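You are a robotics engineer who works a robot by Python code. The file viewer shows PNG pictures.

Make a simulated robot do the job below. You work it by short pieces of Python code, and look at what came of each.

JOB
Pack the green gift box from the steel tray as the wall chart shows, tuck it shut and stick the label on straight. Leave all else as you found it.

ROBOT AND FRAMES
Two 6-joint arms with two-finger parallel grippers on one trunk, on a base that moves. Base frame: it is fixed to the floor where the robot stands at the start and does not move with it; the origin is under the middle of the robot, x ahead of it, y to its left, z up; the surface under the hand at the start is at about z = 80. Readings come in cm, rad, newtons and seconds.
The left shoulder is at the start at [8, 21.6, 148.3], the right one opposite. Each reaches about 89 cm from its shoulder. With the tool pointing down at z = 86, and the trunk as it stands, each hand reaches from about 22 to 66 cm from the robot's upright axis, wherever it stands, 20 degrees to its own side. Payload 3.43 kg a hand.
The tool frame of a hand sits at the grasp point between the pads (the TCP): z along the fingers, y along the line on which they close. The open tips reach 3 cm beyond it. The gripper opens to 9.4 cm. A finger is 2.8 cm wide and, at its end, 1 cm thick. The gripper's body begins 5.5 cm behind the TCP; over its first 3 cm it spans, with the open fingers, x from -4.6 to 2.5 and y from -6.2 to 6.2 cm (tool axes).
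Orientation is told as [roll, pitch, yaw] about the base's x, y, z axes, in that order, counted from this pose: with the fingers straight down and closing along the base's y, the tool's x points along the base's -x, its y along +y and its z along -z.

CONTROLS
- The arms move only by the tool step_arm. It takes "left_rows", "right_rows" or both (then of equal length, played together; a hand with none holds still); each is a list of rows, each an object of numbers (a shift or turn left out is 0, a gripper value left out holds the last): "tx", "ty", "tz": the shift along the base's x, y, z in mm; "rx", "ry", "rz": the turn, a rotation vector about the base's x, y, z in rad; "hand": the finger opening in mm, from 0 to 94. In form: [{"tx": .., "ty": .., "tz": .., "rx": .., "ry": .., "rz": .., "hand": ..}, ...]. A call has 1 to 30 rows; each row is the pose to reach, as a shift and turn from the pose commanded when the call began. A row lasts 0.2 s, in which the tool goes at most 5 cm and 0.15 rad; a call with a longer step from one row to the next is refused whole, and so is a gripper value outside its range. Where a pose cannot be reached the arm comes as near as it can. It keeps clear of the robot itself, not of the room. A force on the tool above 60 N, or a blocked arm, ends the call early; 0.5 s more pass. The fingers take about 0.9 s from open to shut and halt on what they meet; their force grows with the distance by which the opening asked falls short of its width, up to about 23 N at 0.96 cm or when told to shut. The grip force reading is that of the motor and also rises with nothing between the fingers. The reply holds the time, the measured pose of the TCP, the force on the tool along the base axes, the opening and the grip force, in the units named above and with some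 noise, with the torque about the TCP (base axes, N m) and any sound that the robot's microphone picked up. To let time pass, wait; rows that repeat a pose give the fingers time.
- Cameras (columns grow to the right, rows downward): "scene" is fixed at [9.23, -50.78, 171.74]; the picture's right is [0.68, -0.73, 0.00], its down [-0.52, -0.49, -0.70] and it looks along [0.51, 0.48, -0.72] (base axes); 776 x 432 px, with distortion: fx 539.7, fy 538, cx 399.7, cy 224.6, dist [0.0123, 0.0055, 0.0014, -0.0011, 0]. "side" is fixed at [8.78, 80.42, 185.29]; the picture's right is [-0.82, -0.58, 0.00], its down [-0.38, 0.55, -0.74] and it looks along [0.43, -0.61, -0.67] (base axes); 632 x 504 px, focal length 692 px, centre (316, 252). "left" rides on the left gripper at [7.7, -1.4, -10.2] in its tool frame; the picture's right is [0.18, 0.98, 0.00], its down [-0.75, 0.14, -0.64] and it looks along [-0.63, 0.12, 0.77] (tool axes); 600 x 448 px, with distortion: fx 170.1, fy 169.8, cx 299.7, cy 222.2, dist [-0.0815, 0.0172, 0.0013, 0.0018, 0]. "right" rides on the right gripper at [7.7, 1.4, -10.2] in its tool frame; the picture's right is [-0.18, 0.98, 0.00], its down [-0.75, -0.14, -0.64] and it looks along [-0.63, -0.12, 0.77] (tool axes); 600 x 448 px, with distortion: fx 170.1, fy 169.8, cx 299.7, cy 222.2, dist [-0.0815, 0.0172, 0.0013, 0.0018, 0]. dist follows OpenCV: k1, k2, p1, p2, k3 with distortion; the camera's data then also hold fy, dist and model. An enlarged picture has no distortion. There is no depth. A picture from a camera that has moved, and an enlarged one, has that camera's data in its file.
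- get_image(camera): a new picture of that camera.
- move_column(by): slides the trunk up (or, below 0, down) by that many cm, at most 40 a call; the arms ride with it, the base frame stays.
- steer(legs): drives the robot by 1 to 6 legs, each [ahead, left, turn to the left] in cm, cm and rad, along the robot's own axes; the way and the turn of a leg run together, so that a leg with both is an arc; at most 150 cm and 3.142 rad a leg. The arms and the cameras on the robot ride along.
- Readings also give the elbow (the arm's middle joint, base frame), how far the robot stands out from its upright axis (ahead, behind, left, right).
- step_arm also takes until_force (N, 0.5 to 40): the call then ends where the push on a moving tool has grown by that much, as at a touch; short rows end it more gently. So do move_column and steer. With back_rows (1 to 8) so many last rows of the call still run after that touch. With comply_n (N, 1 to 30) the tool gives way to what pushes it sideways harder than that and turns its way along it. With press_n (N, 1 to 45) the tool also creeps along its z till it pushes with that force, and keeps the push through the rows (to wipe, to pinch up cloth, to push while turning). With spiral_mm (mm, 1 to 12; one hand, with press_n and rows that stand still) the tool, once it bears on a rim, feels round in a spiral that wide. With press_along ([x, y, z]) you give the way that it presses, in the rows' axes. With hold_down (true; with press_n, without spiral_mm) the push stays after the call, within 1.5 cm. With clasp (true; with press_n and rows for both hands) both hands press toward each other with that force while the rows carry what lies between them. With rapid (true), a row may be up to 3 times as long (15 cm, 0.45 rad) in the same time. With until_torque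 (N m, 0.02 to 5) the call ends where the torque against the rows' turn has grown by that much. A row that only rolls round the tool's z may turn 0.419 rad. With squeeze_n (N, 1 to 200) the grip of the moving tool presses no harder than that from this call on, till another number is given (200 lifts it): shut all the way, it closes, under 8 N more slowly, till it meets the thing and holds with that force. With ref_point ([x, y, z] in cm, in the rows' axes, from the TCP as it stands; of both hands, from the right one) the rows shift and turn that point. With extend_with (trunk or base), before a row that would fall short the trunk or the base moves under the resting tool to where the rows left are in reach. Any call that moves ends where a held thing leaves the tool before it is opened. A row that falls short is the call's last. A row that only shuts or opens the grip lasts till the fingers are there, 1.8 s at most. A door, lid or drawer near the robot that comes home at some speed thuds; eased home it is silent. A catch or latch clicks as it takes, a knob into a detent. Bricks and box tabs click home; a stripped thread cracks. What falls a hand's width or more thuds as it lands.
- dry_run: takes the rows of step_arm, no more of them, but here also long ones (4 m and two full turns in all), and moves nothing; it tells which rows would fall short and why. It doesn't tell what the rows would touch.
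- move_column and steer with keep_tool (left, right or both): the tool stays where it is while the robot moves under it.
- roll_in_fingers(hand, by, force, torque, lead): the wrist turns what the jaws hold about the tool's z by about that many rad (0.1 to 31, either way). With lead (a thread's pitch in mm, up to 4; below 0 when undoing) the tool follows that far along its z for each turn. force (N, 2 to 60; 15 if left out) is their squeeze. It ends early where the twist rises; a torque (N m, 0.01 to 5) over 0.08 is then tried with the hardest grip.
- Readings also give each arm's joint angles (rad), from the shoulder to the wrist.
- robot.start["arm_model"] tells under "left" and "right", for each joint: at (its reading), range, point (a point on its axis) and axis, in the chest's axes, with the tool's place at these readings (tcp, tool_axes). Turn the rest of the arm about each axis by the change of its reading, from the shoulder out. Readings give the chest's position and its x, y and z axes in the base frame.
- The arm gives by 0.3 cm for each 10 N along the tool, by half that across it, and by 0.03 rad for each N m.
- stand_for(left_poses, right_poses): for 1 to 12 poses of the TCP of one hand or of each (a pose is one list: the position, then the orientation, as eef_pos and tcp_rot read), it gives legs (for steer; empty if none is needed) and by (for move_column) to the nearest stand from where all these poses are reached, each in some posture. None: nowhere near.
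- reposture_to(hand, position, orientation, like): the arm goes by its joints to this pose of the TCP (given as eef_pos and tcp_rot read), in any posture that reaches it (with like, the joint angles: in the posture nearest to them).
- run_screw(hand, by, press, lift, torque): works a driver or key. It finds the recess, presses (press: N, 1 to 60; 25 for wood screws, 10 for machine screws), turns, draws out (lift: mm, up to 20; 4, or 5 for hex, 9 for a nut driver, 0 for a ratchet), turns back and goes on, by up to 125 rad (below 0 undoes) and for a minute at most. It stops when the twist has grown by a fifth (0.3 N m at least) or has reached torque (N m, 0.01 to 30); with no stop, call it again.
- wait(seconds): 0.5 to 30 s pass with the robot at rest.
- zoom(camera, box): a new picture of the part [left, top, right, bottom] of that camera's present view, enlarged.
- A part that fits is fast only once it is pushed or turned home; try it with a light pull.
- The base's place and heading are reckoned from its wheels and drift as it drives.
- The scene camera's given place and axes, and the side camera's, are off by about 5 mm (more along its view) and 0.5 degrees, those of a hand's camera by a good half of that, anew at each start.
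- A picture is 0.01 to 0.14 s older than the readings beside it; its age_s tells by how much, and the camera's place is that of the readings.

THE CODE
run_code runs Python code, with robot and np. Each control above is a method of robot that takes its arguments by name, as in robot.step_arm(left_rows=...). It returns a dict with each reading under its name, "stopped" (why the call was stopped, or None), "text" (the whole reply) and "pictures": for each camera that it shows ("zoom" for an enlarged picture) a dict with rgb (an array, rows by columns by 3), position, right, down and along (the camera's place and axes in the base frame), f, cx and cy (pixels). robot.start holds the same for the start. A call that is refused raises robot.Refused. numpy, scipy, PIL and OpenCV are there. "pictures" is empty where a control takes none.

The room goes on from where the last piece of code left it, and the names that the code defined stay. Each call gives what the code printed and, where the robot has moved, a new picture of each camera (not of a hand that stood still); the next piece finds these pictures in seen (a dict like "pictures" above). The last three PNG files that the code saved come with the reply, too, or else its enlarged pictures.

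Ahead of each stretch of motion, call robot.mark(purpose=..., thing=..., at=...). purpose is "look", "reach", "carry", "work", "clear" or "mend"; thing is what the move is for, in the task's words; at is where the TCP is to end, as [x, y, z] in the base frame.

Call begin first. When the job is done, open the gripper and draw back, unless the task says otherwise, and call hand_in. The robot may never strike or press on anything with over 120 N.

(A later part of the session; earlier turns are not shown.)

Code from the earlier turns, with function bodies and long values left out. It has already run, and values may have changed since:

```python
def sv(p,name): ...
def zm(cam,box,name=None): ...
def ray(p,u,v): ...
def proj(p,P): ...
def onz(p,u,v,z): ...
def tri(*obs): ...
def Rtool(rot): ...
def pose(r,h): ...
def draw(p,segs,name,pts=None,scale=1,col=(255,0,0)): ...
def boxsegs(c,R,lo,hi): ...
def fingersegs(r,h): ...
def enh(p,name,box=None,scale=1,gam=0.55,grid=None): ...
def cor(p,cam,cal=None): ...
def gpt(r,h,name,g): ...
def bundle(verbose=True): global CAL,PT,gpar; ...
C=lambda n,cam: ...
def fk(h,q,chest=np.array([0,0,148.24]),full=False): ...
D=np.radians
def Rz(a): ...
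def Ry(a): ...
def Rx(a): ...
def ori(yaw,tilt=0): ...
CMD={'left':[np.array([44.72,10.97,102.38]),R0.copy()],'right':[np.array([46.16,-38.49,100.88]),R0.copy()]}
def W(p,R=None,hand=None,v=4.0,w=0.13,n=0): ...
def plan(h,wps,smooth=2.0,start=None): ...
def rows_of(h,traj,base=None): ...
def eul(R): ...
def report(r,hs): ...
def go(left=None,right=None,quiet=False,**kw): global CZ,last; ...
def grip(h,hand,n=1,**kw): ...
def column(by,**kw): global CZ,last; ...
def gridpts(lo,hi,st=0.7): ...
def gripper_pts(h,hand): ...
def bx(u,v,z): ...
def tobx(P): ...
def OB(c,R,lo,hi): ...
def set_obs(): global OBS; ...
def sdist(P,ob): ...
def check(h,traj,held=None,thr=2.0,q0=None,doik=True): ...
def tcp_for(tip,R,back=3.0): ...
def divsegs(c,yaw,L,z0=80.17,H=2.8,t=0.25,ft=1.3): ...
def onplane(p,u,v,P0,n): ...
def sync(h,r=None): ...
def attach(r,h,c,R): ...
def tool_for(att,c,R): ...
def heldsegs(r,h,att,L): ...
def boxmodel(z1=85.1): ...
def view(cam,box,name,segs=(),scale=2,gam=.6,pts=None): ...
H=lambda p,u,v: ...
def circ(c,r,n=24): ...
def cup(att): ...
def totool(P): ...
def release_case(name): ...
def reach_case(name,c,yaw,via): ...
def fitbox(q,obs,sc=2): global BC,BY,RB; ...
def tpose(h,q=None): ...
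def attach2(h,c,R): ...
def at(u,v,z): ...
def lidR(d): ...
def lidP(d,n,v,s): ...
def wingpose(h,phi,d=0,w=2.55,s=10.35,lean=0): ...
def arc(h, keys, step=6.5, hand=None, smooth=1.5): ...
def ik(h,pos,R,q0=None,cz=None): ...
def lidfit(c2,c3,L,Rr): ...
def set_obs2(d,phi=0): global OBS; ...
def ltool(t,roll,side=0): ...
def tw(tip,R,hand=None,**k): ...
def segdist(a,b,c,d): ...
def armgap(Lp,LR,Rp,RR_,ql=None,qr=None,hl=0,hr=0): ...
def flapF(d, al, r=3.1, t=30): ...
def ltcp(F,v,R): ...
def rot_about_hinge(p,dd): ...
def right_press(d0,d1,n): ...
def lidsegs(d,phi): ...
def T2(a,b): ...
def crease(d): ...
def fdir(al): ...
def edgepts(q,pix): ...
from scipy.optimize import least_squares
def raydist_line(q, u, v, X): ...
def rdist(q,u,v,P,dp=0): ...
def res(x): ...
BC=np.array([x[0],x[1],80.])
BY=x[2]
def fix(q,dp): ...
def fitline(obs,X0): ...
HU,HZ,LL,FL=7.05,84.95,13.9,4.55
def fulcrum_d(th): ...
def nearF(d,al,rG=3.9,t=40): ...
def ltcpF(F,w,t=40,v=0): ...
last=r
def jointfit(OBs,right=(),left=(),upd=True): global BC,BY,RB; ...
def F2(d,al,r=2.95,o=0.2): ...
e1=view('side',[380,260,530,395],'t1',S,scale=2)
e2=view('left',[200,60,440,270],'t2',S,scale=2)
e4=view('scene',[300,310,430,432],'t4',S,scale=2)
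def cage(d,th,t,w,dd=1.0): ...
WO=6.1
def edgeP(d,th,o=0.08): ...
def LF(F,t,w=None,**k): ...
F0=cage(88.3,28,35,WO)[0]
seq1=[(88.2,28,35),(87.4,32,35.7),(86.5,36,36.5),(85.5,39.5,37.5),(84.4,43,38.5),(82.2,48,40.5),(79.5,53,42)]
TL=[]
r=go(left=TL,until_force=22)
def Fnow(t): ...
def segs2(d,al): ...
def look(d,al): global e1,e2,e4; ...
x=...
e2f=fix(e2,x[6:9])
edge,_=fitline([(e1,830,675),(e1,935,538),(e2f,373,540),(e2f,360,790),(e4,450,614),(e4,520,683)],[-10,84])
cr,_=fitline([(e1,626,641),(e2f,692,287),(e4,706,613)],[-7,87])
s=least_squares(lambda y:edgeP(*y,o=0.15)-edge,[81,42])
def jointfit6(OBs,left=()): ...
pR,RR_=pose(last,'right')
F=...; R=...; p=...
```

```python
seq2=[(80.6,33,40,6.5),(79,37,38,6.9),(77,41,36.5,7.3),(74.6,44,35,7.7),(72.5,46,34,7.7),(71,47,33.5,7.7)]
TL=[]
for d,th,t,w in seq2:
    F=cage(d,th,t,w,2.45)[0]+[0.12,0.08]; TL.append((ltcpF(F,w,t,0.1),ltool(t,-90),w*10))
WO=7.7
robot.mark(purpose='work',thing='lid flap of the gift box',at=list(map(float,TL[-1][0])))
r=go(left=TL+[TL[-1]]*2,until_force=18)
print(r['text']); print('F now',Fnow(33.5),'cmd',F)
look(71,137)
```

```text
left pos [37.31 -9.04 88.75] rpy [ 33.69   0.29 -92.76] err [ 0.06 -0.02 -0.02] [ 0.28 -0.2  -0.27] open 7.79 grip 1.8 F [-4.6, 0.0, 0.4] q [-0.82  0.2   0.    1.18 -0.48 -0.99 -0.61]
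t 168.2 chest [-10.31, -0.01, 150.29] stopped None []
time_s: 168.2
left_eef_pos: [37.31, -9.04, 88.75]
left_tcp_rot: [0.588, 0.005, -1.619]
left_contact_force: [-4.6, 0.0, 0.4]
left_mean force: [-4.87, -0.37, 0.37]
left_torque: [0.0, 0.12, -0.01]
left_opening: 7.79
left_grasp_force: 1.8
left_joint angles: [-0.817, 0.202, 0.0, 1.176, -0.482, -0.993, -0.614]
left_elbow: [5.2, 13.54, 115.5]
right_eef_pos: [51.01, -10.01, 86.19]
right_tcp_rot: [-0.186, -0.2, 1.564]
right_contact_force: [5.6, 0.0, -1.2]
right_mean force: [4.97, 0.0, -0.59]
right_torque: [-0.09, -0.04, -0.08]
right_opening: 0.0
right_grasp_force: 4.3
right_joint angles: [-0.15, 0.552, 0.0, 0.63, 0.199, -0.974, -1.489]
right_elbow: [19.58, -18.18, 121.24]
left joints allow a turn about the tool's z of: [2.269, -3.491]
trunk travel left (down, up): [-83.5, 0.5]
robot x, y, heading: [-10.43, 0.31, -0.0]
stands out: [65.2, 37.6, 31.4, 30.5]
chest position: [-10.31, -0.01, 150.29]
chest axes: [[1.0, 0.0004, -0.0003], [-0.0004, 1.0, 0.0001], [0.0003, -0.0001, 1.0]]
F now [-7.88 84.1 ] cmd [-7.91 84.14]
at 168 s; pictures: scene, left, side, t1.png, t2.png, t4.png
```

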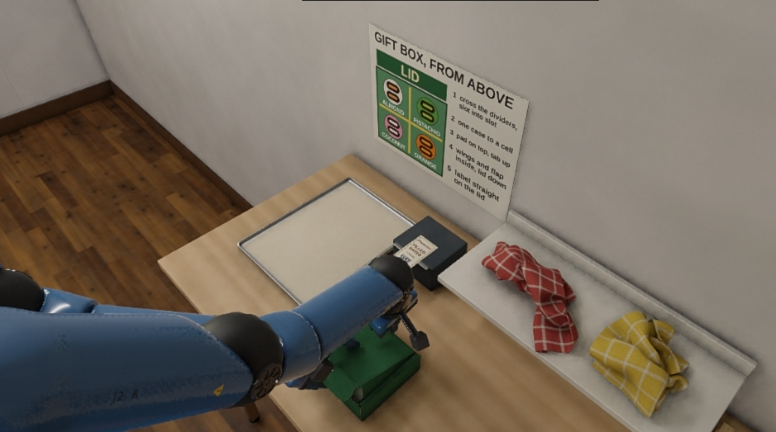

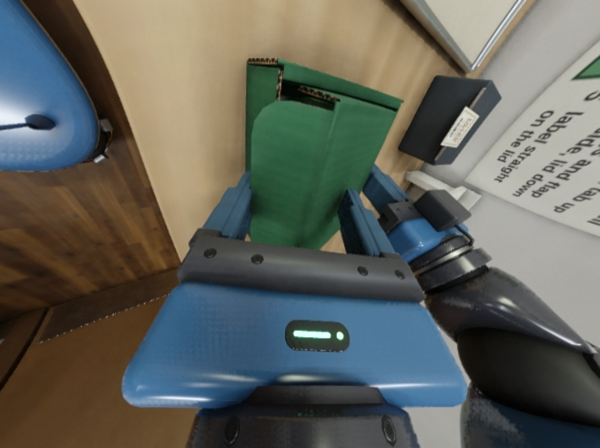

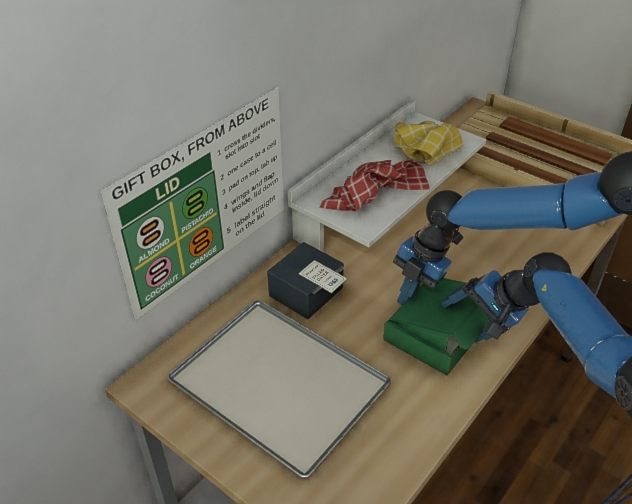

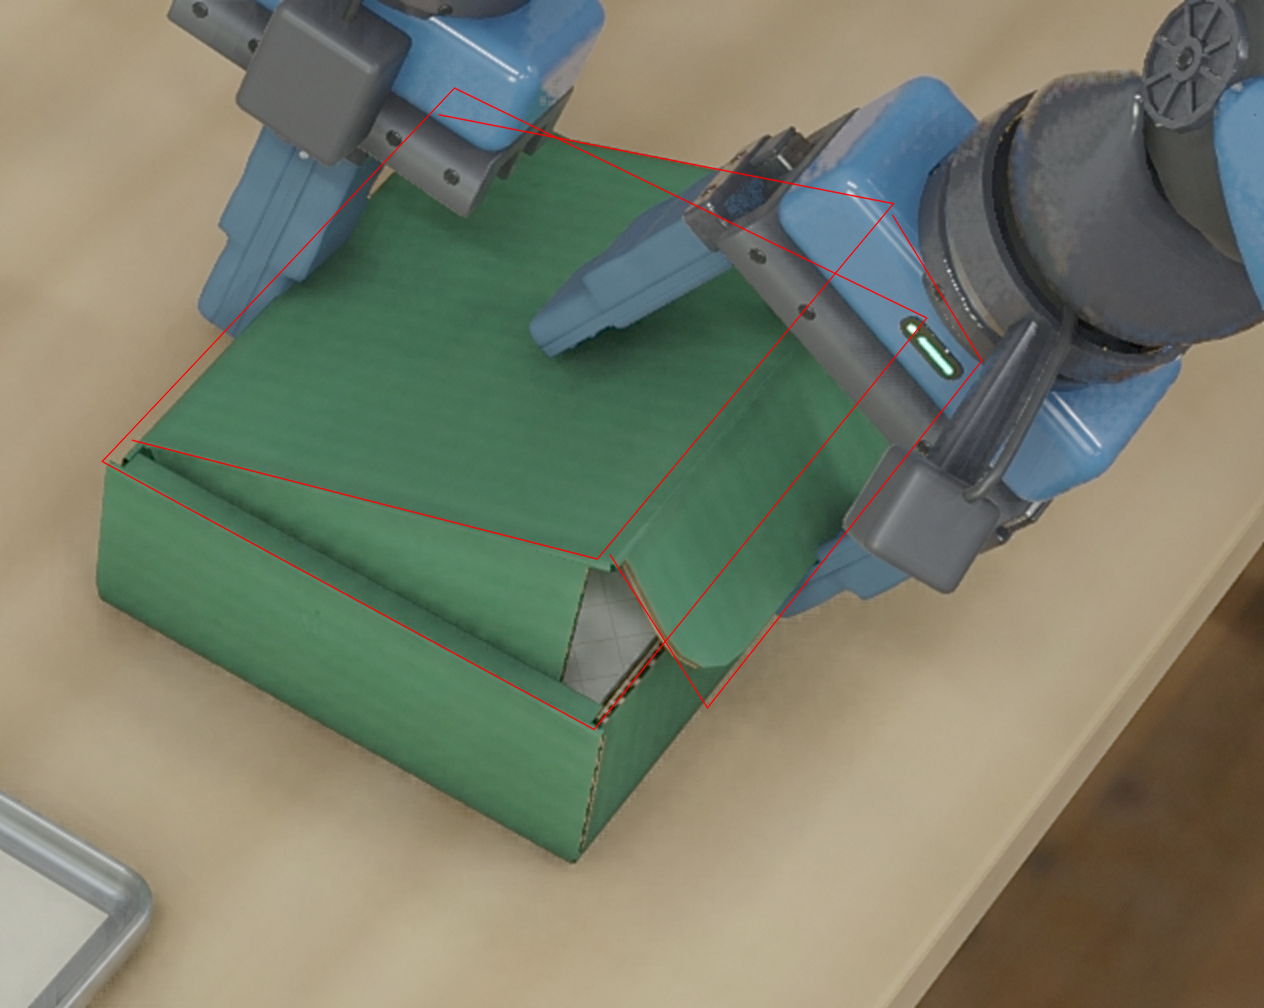

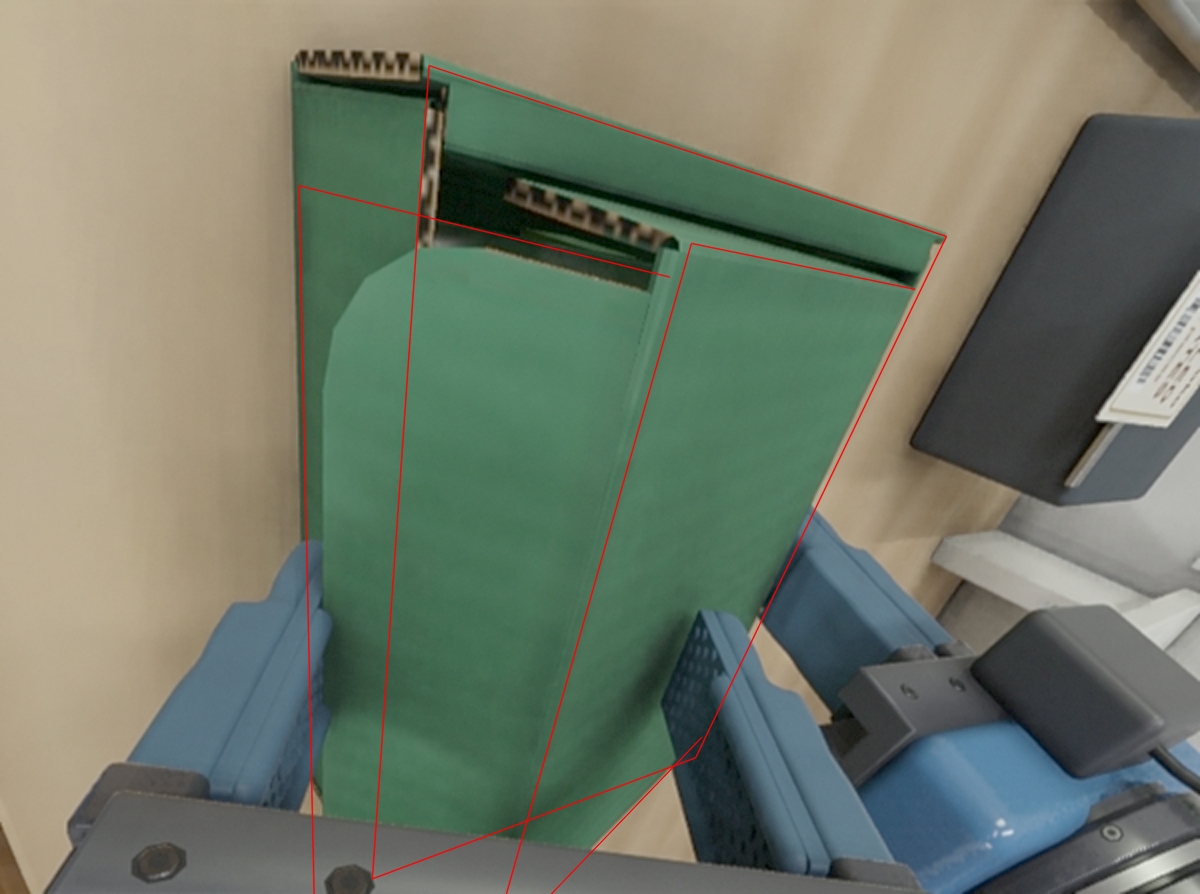

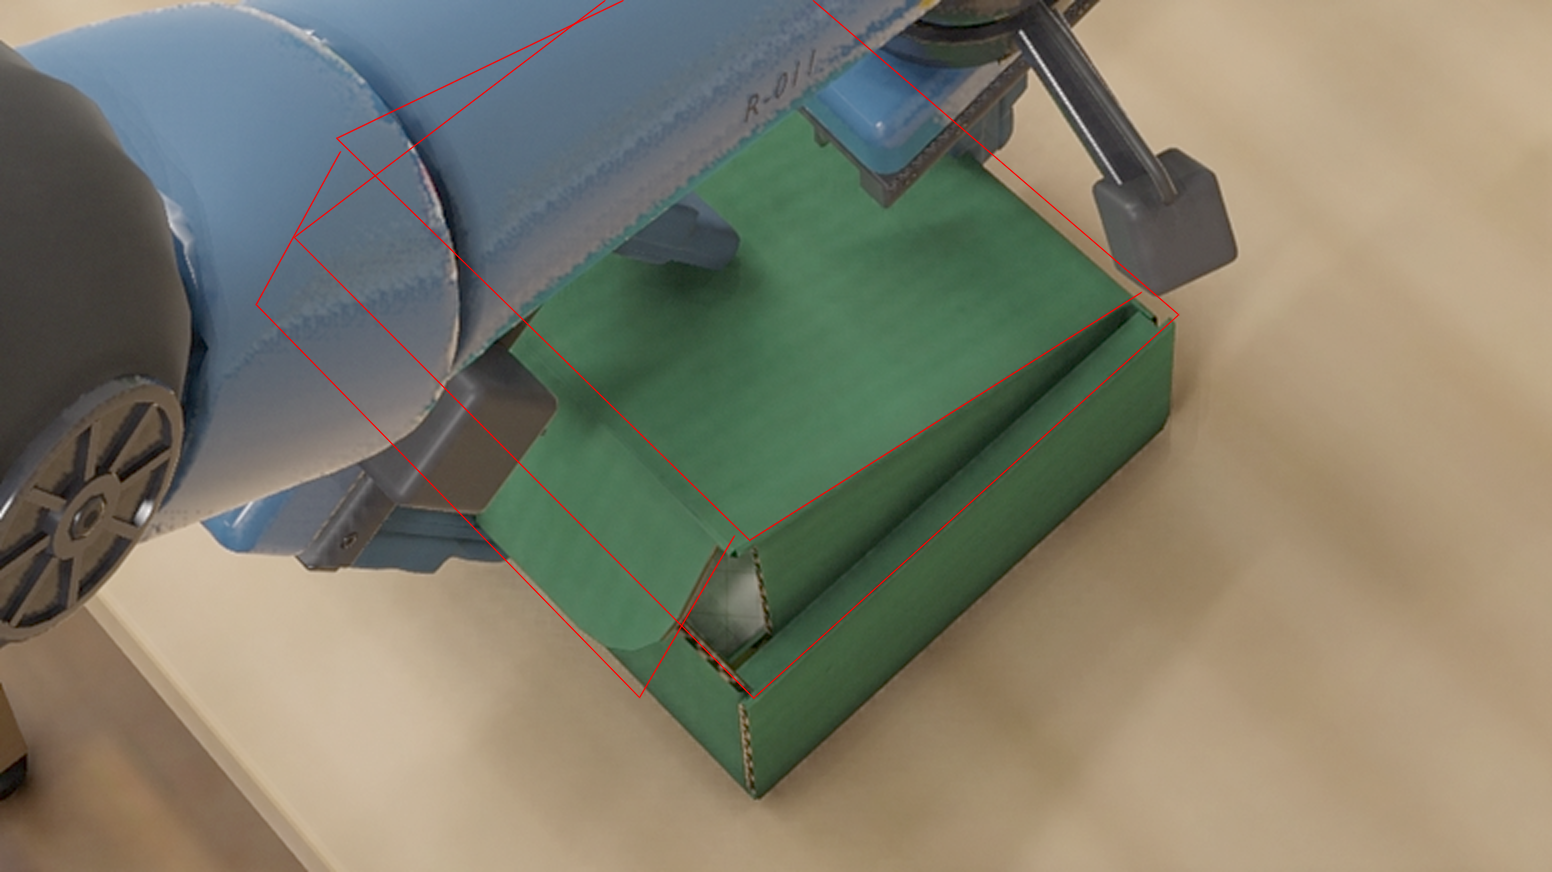

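```python
x=jointfit([(e1,108,461,(1,1,1)),(e1,97,592,(1,1,0)),(e1,604,733,(-1,1,1)),(e1,574,862,(-1,1,0)),(e4,745,701,(-1,-1,1)),(e4,758,799,(-1,-1,0)),(e4,1173,320,(1,-1,1)),(e4,1170,419,(1,-1,0)),
(e2,296,58,(-1,1,0)),(e2,424,56,(-1,1,1)),(e2,946,236,(1,1,1))],left=[e2])
e2f=fix(e2,x[6:9])
edge,_=fitline([(e1,760,638),(e1,810,572),(e2f,322,420),(e2f,322,520),(e4,500,549),(e4,570,618)],[-9,86]); print('flap top edge',edge,_)
cr,_=fitline([(e1,623,563),(e2f,648,293),(e4,719,545)],[-6.5,89]); print('crease',cr,_, 'angle',np.degrees(np.arctan2(*(cr-edge)[::-1])),np.linalg.norm(cr-edge))
Fn=Fnow(33.5); print('F',Fn,'d',(Fn-edge)@[np.sin(D(33.5)),-np.cos(D(33.5))],'off plane',(edge-Fn)@[np.cos(D(33.5)),np.sin(D(33.5))])
s=least_squares(lambda y:edgeP(*y,o=0.15)-edge,[71,47]); print(s.x, crease(s.x[0]))
print('F cmd', tobx(CMD['left'][0]+3*CMD['left'][1][:,2])[[0,2]]-7.7/2*np.array([np.cos(D(33.5)),np.sin(D(33.5))]))
```

```text
box [43.42 -9.4  -2.56] right bias [ 0. -0. -0.] left bias [-0.12 -0.03 -0.02]
[0.06 0.06 0.1  0.01 0.08 0.02 0.03 0.11 0.07 0.06 0.01]
flap top edge [-9.29 86.59] [ 0.06  0.02 -0.01 -0.01 -0.01 -0.05]
crease [-6.45 89.56] [ 0. -0. -0.] angle 46.26760654181934 4.11293443400895
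F [-7.71 84.1 ] d 2.9453654887311647 off plane 0.045373074855762086
[69.15 46.8 ] [-5.97 89.91]
F cmd [-7.74 84.14]
at 168 s; pictures: none, as the robot has not moved
```

```python
TL=plan('left',[LF([-7.72,84.95],33.5,7.7,v=0.5),LF([-8.6,85.6],33.5,7.7,v=0.6),LF([-10.4,88.2],33.5,6.3,v=0.9)],smooth=1)
pR,RR_=pose(last,'right')
for p,R,w in TL[::2]+[(ltcpF(np.array([-8.3,89.4]),3.5,33.5,0.1),ltool(33.5,-90),35),(ltcpF(F2(66.5,145,2.8),3.5,35,0.1),ltool(35,-90),35),(ltcpF(F2(66.5,173,2.8),3.5,40,0.1),ltool(40,-90),35)]:
    g=armgap(p,R,pR,RR_,np.array(last['left_joint angles']),np.array(last['right_joint angles']),w,0); print(p,round(w),g['hands'],g['Lhand_Rfore'],g['fore'])
robot.mark(purpose='work',thing='lid flap of the gift box',at=list(map(float,TL[-1][0])))
r=go(left=TL)
WO=6.3
print('F now',Fnow(33.5))
look(66.5,121)
```

```text
[37.25 -9.02 88.97] 77 2.4 3.1 2.9
[37.   -9.02 89.78] 77 2.3 2.7 2.5
[36.04 -8.97 90.55] 75 3.2 2.6 2.5
[34.86 -8.92 91.65] 68 4.4 2.5 2.4
[34.01 -8.88 92.44] 63 5.3 2.4 2.3
[34.94 -8.92 92.87] 35 5.6 1.7 1.6
[35.65 -8.96 91.79] 35 5.1 2.5 2.3
[36.58 -9.   91.17] 35 4.2 3.7 3.6
left pos [34.19 -8.78 92.36] rpy [ 33.52   0.34 -92.59] err [ 0.18  0.1  -0.08] [ 0.34 -0.03 -0.03] open 6.3 grip 0.0 F [0.8, 0.0, -0.5] q [-0.87  0.11  0.    1.41 -0.47 -1.15 -0.63]
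t 170.9 chest [-10.34, 0.0, 150.29] stopped None []
F now [-10.22  88.12]
at 171 s; pictures: scene, left, side, t1.png, t2.png, t4.png
```

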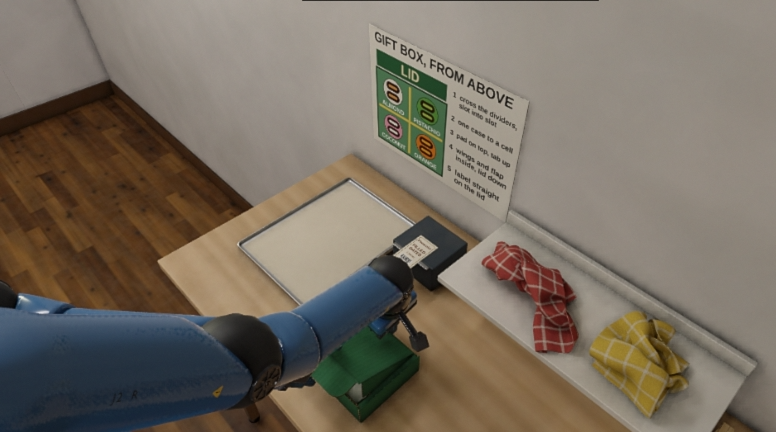

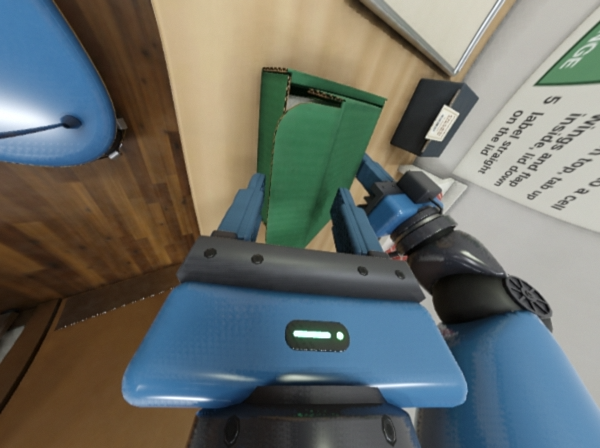

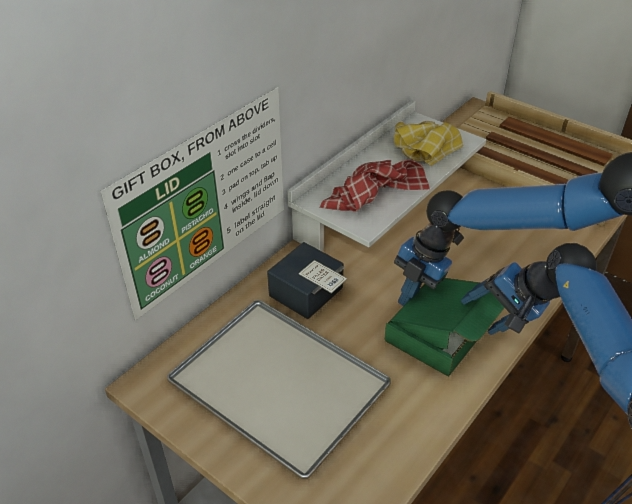

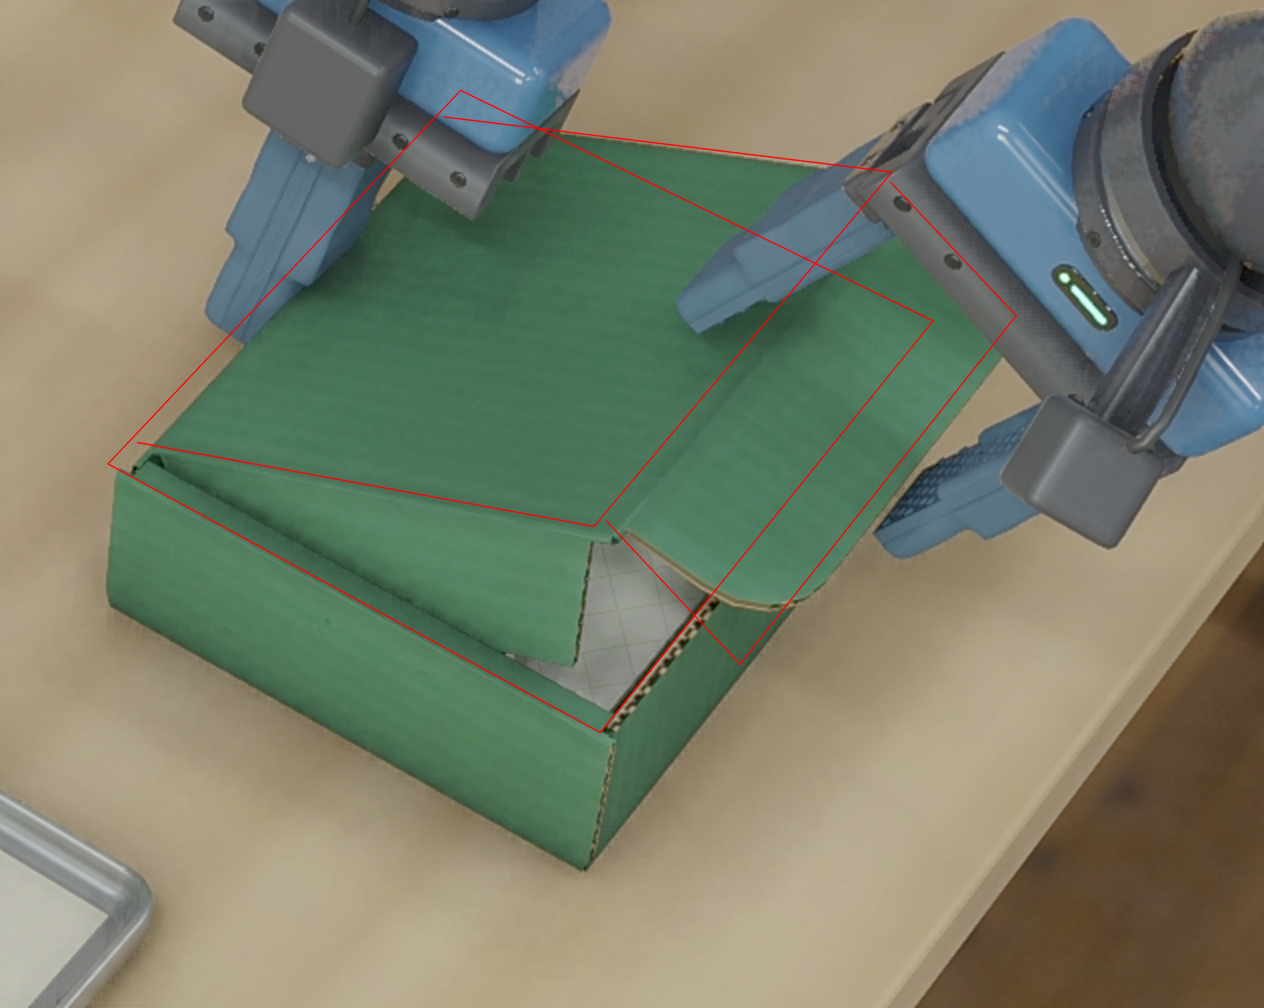

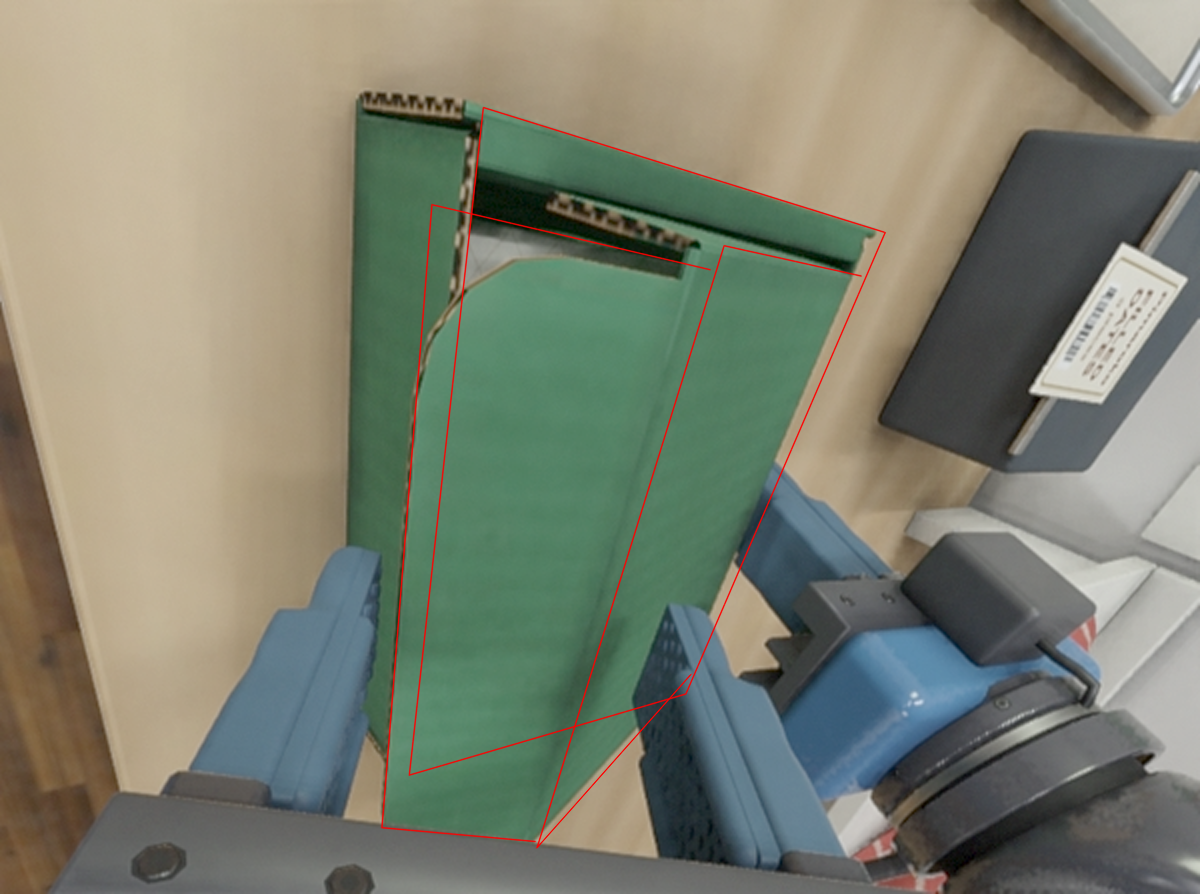

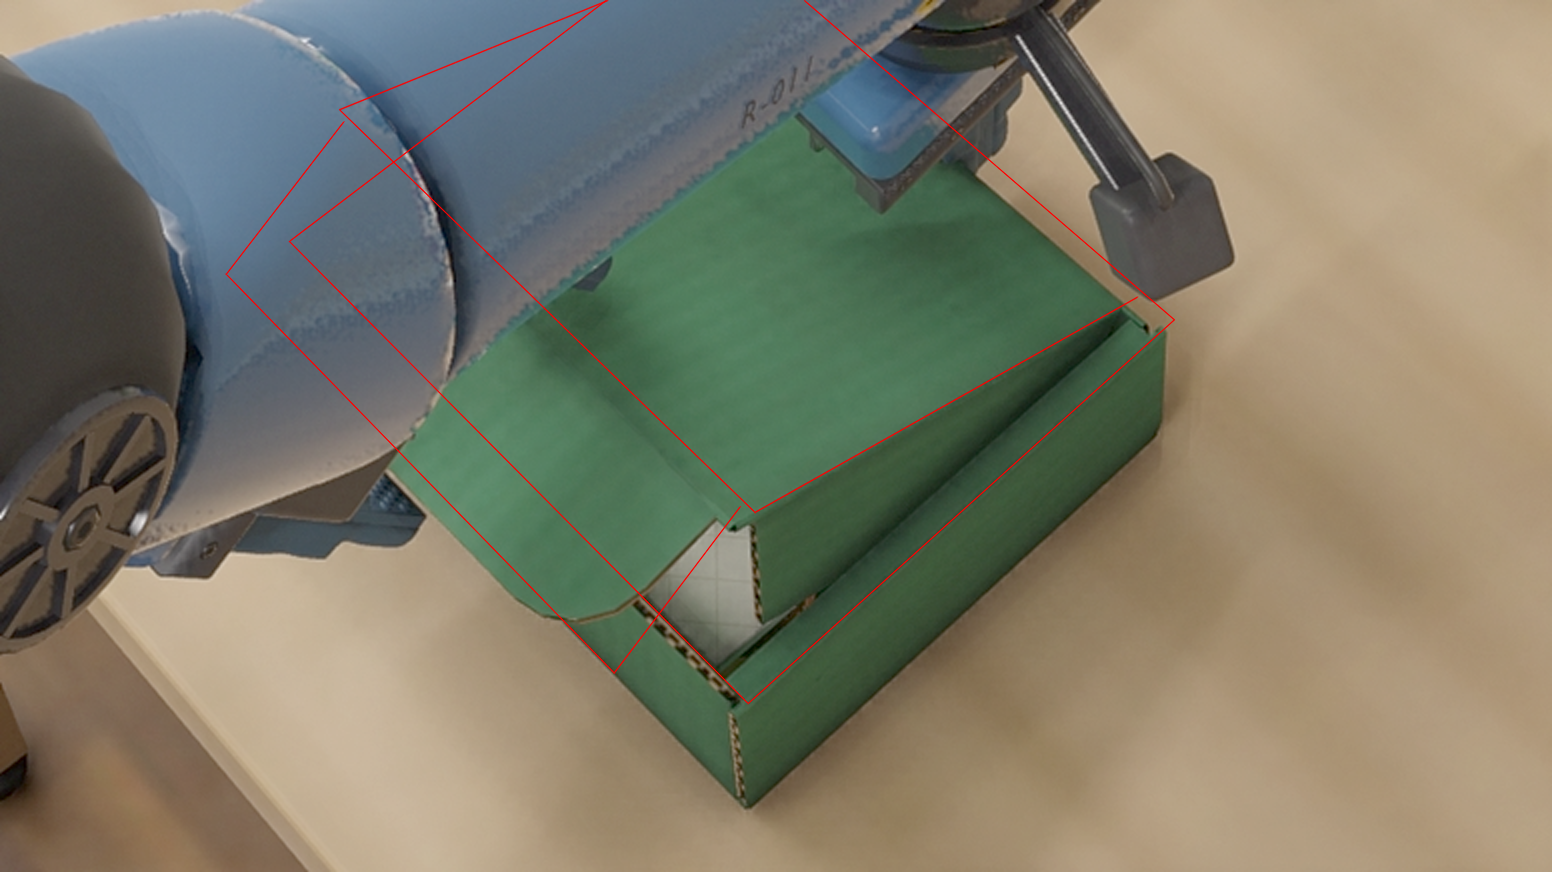

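```python
x=jointfit([(e1,119,470,(1,1,1)),(e1,107,598,(1,1,0)),(e1,615,740,(-1,1,1)),(e1,585,870,(-1,1,0)),(e4,734,711,(-1,-1,1)),(e4,748,808,(-1,-1,0)),(e4,1165,328,(1,-1,1)),(e4,1161,426,(1,-1,0)),
(e2,360,96,(-1,1,0)),(e2,466,100,(-1,1,1)),(e2,876,233,(1,1,1))],left=[e2])
e2f=fix(e2,x[6:9])
edge,_=fitline([(e1,860,542),(e1,990,375),(e2f,411,480),(e2f,396,700),(e4,400,482),(e4,500,580)],[-10,89]); print('flap top edge',edge,_)
cr,_=fitline([(e1,627,531),(e2f,680,277),(e4,717,518)],[-6.5,90]); print('crease',cr,_, 'angle',np.degrees(np.arctan2(*(cr-edge)[::-1])),np.linalg.norm(cr-edge))
s=least_squares(lambda y:edgeP(*y,o=0.15)-edge,[66,10]); print(s.x, crease(s.x[0]))
print('F',Fnow(33.5),'F seen',tobx(tri(H(e1,874,533),H(e2f,380,553))[0]),'E seen',tobx(tri(H(e1,695,333),H(e2f,667,604))[0]))
# lid front corners
print('lid corner L',tobx(tri(H(e1,612,542),H(e2f,699,244))[0]))
```

```text
box [43.09 -9.37 -2.52] right bias [-0. -0.  0.] left bias [-0.04  0.06  0.06]
[0.03 0.07 0.08 0.03 0.07 0.02 0.03 0.13 0.07 0.08 0.04]
flap top edge [-10.47  90.14] [ 0.05  0.02  0.03 -0.03  0.01 -0.07]
crease [-6.02 90.56] [ 0. -0. -0.] angle 5.447389499012527 4.471607339193176
[67.02  4.9 ] [-5.77 90.39]
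F [-9.89 88.12] F seen [-10.05   1.48  88.13] E seen [-4.41  1.26 91.46]
lid corner L [-5.85  7.71 90.54]
at 171 s; pictures: none, as the robot has not moved
```

```python
WO=1.0; TT=52
f52=np.array([np.cos(D(52)),np.sin(D(52))])
Eland=np.array([-9.95,90.2]); Fl=Eland-WO*f52
TL=plan('left',[LF([-11.5,89.2],40,4.6,v=1.0,w=0.06) if False else W(ltcpF(np.array([-11.5,89.2]),4.4,40,0.1),ltool(40,-90),44,v=1.2,w=0.06),
  W(ltcpF(Fl+[-1.1,0.9],WO,52,0.1),ltool(52,-90),10,v=1.0,w=0.06),W(ltcpF(Fl,WO,52,0.1),ltool(52,-90),10,v=0.45)],smooth=1.5)
check('left',TL,thr=0)
print(robot.dry_run(left_rows=rows_of('left',TL))['text'])
for p,R,w in TL:
    t=np.degrees(np.arccos(-R[2,2])); f=np.array([np.cos(D(t)),np.sin(D(t))]); M=tobx(p+3*R[:,2])[[0,2]]; print(round(t),round(w),M-w/20*f,M+w/20*f)
```

```text
11 rows; close: {} ik 0.0 maxdq 0.08 [-1.06 -0.    0.    1.38 -0.91 -1.01 -0.2 ]
left hand would fall short: row 7, 8, 9, 10, 11 (row 7: the arm would meet the robot's body; short by 0.5 cm and 0.052 rad; no clear posture reaches the last pose from here; it does with the base -7.1 cm ahead and 7.1 to the left; it does with the tool turned by [0.017, 0.262, 0.0] rad about the base axes; with extend_with the robot looks for a place from which the rows are in reach)
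34 60 [-10.25  88.32] [-5.27 91.73]
37 53 [-10.78  88.68] [-6.51 91.88]
40 45 [-11.31  89.09] [-7.83 91.97]
43 36 [-11.49  89.39] [-8.82 91.86]
46 27 [-11.51  89.67] [-9.62 91.62]
49 18 [-11.57  90.  ] [-10.4   91.36]
52 11 [-11.56  90.18] [-10.85  91.07]
52 10 [-11.29  90.01] [-10.68  90.79]
52 10 [-10.96  89.74] [-10.35  90.52]
52 10 [-10.67  89.5 ] [-10.06  90.29]
52 10 [-10.57  89.41] [-9.95 90.2 ]
at 171 s; pictures: scene, side
```

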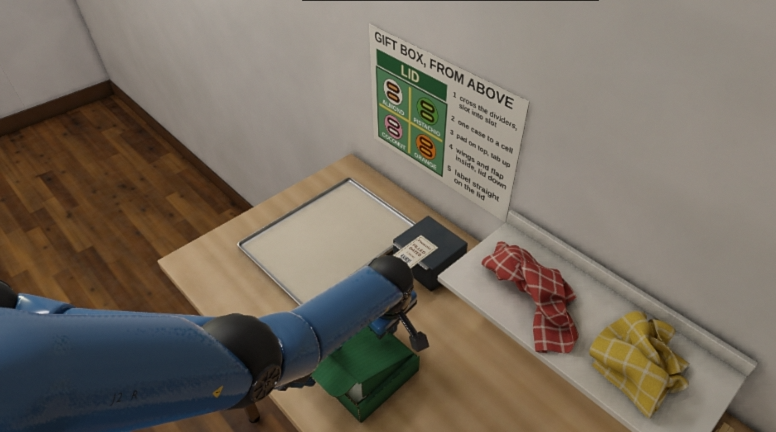

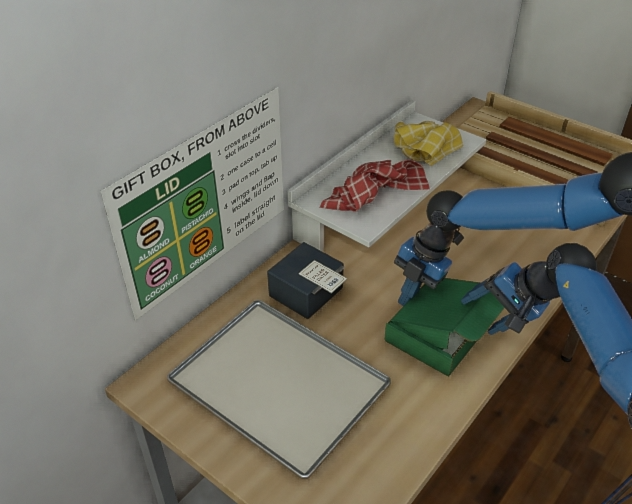

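```python
def fv(t): return np.array([np.cos(D(t)),np.sin(D(t))])
def Epos(d,th,t,rE=3.62):
    e,n=fdir(90+th); C=crease(d)
    return C+rE*e+.15*n if th<=t else C+(rE-0.8)*e+.17*n-0.8*fv(t)
def rowE(E,t,w=1.0): return (ltcpF(E-w*fv(t),w,t,0.1),ltool(t,-90),w*10)
Eland=np.array([-9.9,90.2]); Fl=Eland-WO*fv(45)
TL=plan('left',[W(ltcpF(np.array([-11.4,89.3]),4.2,38,0.1),ltool(38,-90),42,v=1.2,w=0.06),
  W(ltcpF(Fl+[-0.85,0.85],WO,45,0.1),ltool(45,-90),10,v=1.0,w=0.06,n=3),W(ltcpF(Fl,WO,45,0.1),ltool(45,-90),10,v=0.45)],smooth=1.5)
seq3=[(67,5,45),(66.6,12,45.5),(66.2,19,46),(65.8,26,47),(65.4,33,48),(65.2,40,49),(65,47,50),(65,54,50),(65.2,61,49),(65.5,68,47)]
T2_=[rowE(Epos(d,th,t),t) for d,th,t in seq3]
print(robot.dry_run(left_rows=rows_of('left',TL+T2_))['text'])
for p,R,w in TL+T2_:
    t=np.degrees(np.arccos(-R[2,2])); f=fv(t); M=tobx(p+3*R[:,2])[[0,2]]; print(round(t),round(w),M-w/20*f,M+w/20*f)
```

```text
left hand would fall short: row 14, 15, 16, 17, 18 (row 14: the arm would meet the robot's body; short by 0.7 cm and 0.017 rad; another posture of the arm reaches the last pose; with extend_with the robot looks for a place from which the rows are in reach)
34 60 [-10.25  88.34] [-5.27 91.71]
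36 52 [-10.75  88.75] [-6.53 91.8 ]
38 43 [-11.24  89.21] [-7.86 91.83]
40 33 [-11.39  89.56] [-8.86 91.68]
42 23 [-11.4   89.88] [-9.69 91.42]
44 14 [-11.41  90.17] [-10.41  91.14]
45 10 [-11.25  90.14] [-10.54  90.85]
45 10 [-10.96  89.85] [-10.25  90.55]
45 10 [-10.7   89.59] [-9.99 90.29]
45 10 [-10.61  89.49] [-9.9 90.2]
45 10 [-10.1   89.52] [-9.39 90.23]
46 10 [-10.01  89.16] [-9.31 89.88]
46 10 [-9.86 88.82] [-9.17 89.53]
47 10 [-9.66 88.48] [-8.98 89.21]
48 10 [-9.4  88.16] [-8.73 88.9 ]
49 10 [-9.12 87.83] [-8.46 88.58]
50 10 [-8.8  87.53] [-8.15 88.29]
50 10 [-8.53 87.28] [-7.88 88.04]
49 10 [-8.29 87.05] [-7.64 87.81]
47 10 [-8.07 86.86] [-7.39 87.59]
at 171 s; pictures: scene, side
```

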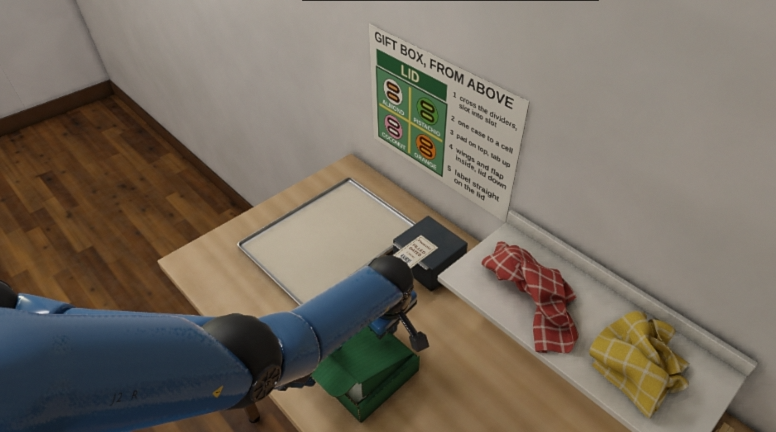

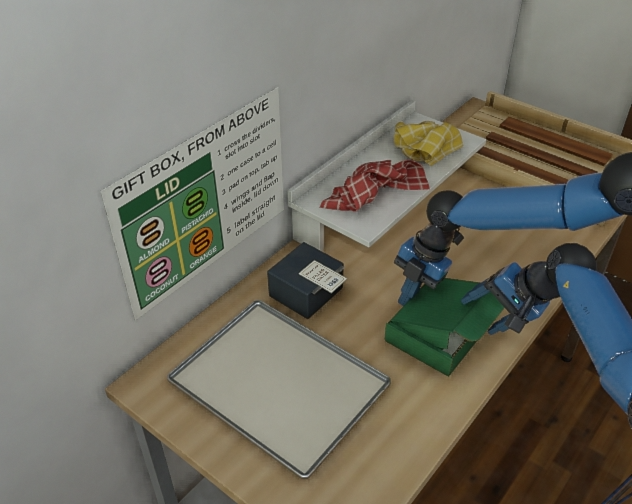

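```python
seq3=[(67,5,44.5,0),(66.6,12,44.5,.25),(66.2,19,44.5,.45),(65.8,26,44.5,.55),(65.4,33,44.5,.55),(65.2,40,45,.55),(65,47,45.5,.55),(65,54,45,.55),(65.2,61,44,.55),(65.5,68,42,.6)]
T2_=[rowE(Epos(d,th,t)+[o,0],t) for d,th,t,o in seq3]
dr=robot.dry_run(left_rows=rows_of('left',TL+T2_))['text']; print(dr)
if 'fall short' not in dr or 'no row' in dr.lower():
    robot.mark(purpose='reach',thing='edge of the lid flap',at=list(map(float,TL[-1][0])))
    r=go(left=TL)
    print('F now',Fnow(45))
    S=segs2(67,95)
    e1=view('side',[440,290,520,360],'t1',S,scale=2)
    e2=view('left',[250,130,350,220],'t2',S,scale=2)
    e4=view('scene',[300,310,430,432],'t4',S,scale=2)
```

```text
every row is in reach
left pos [30.91 -8.59 91.97] rpy [ 45.26   0.23 -92.59] err [0.18 0.14 0.  ] [ 0.22 -0.27 -0.07] open 0.99 grip 0.1 F [0.1, 0.0, 0.3] q [-1.01  0.01  0.    1.43 -0.74 -1.06 -0.36]
t 173.4 chest [-10.34, 0.0, 150.29] stopped None []
F now [-10.42  89.51]
at 173 s; pictures: scene, left, side, t1.png, t2.png, t4.png
```

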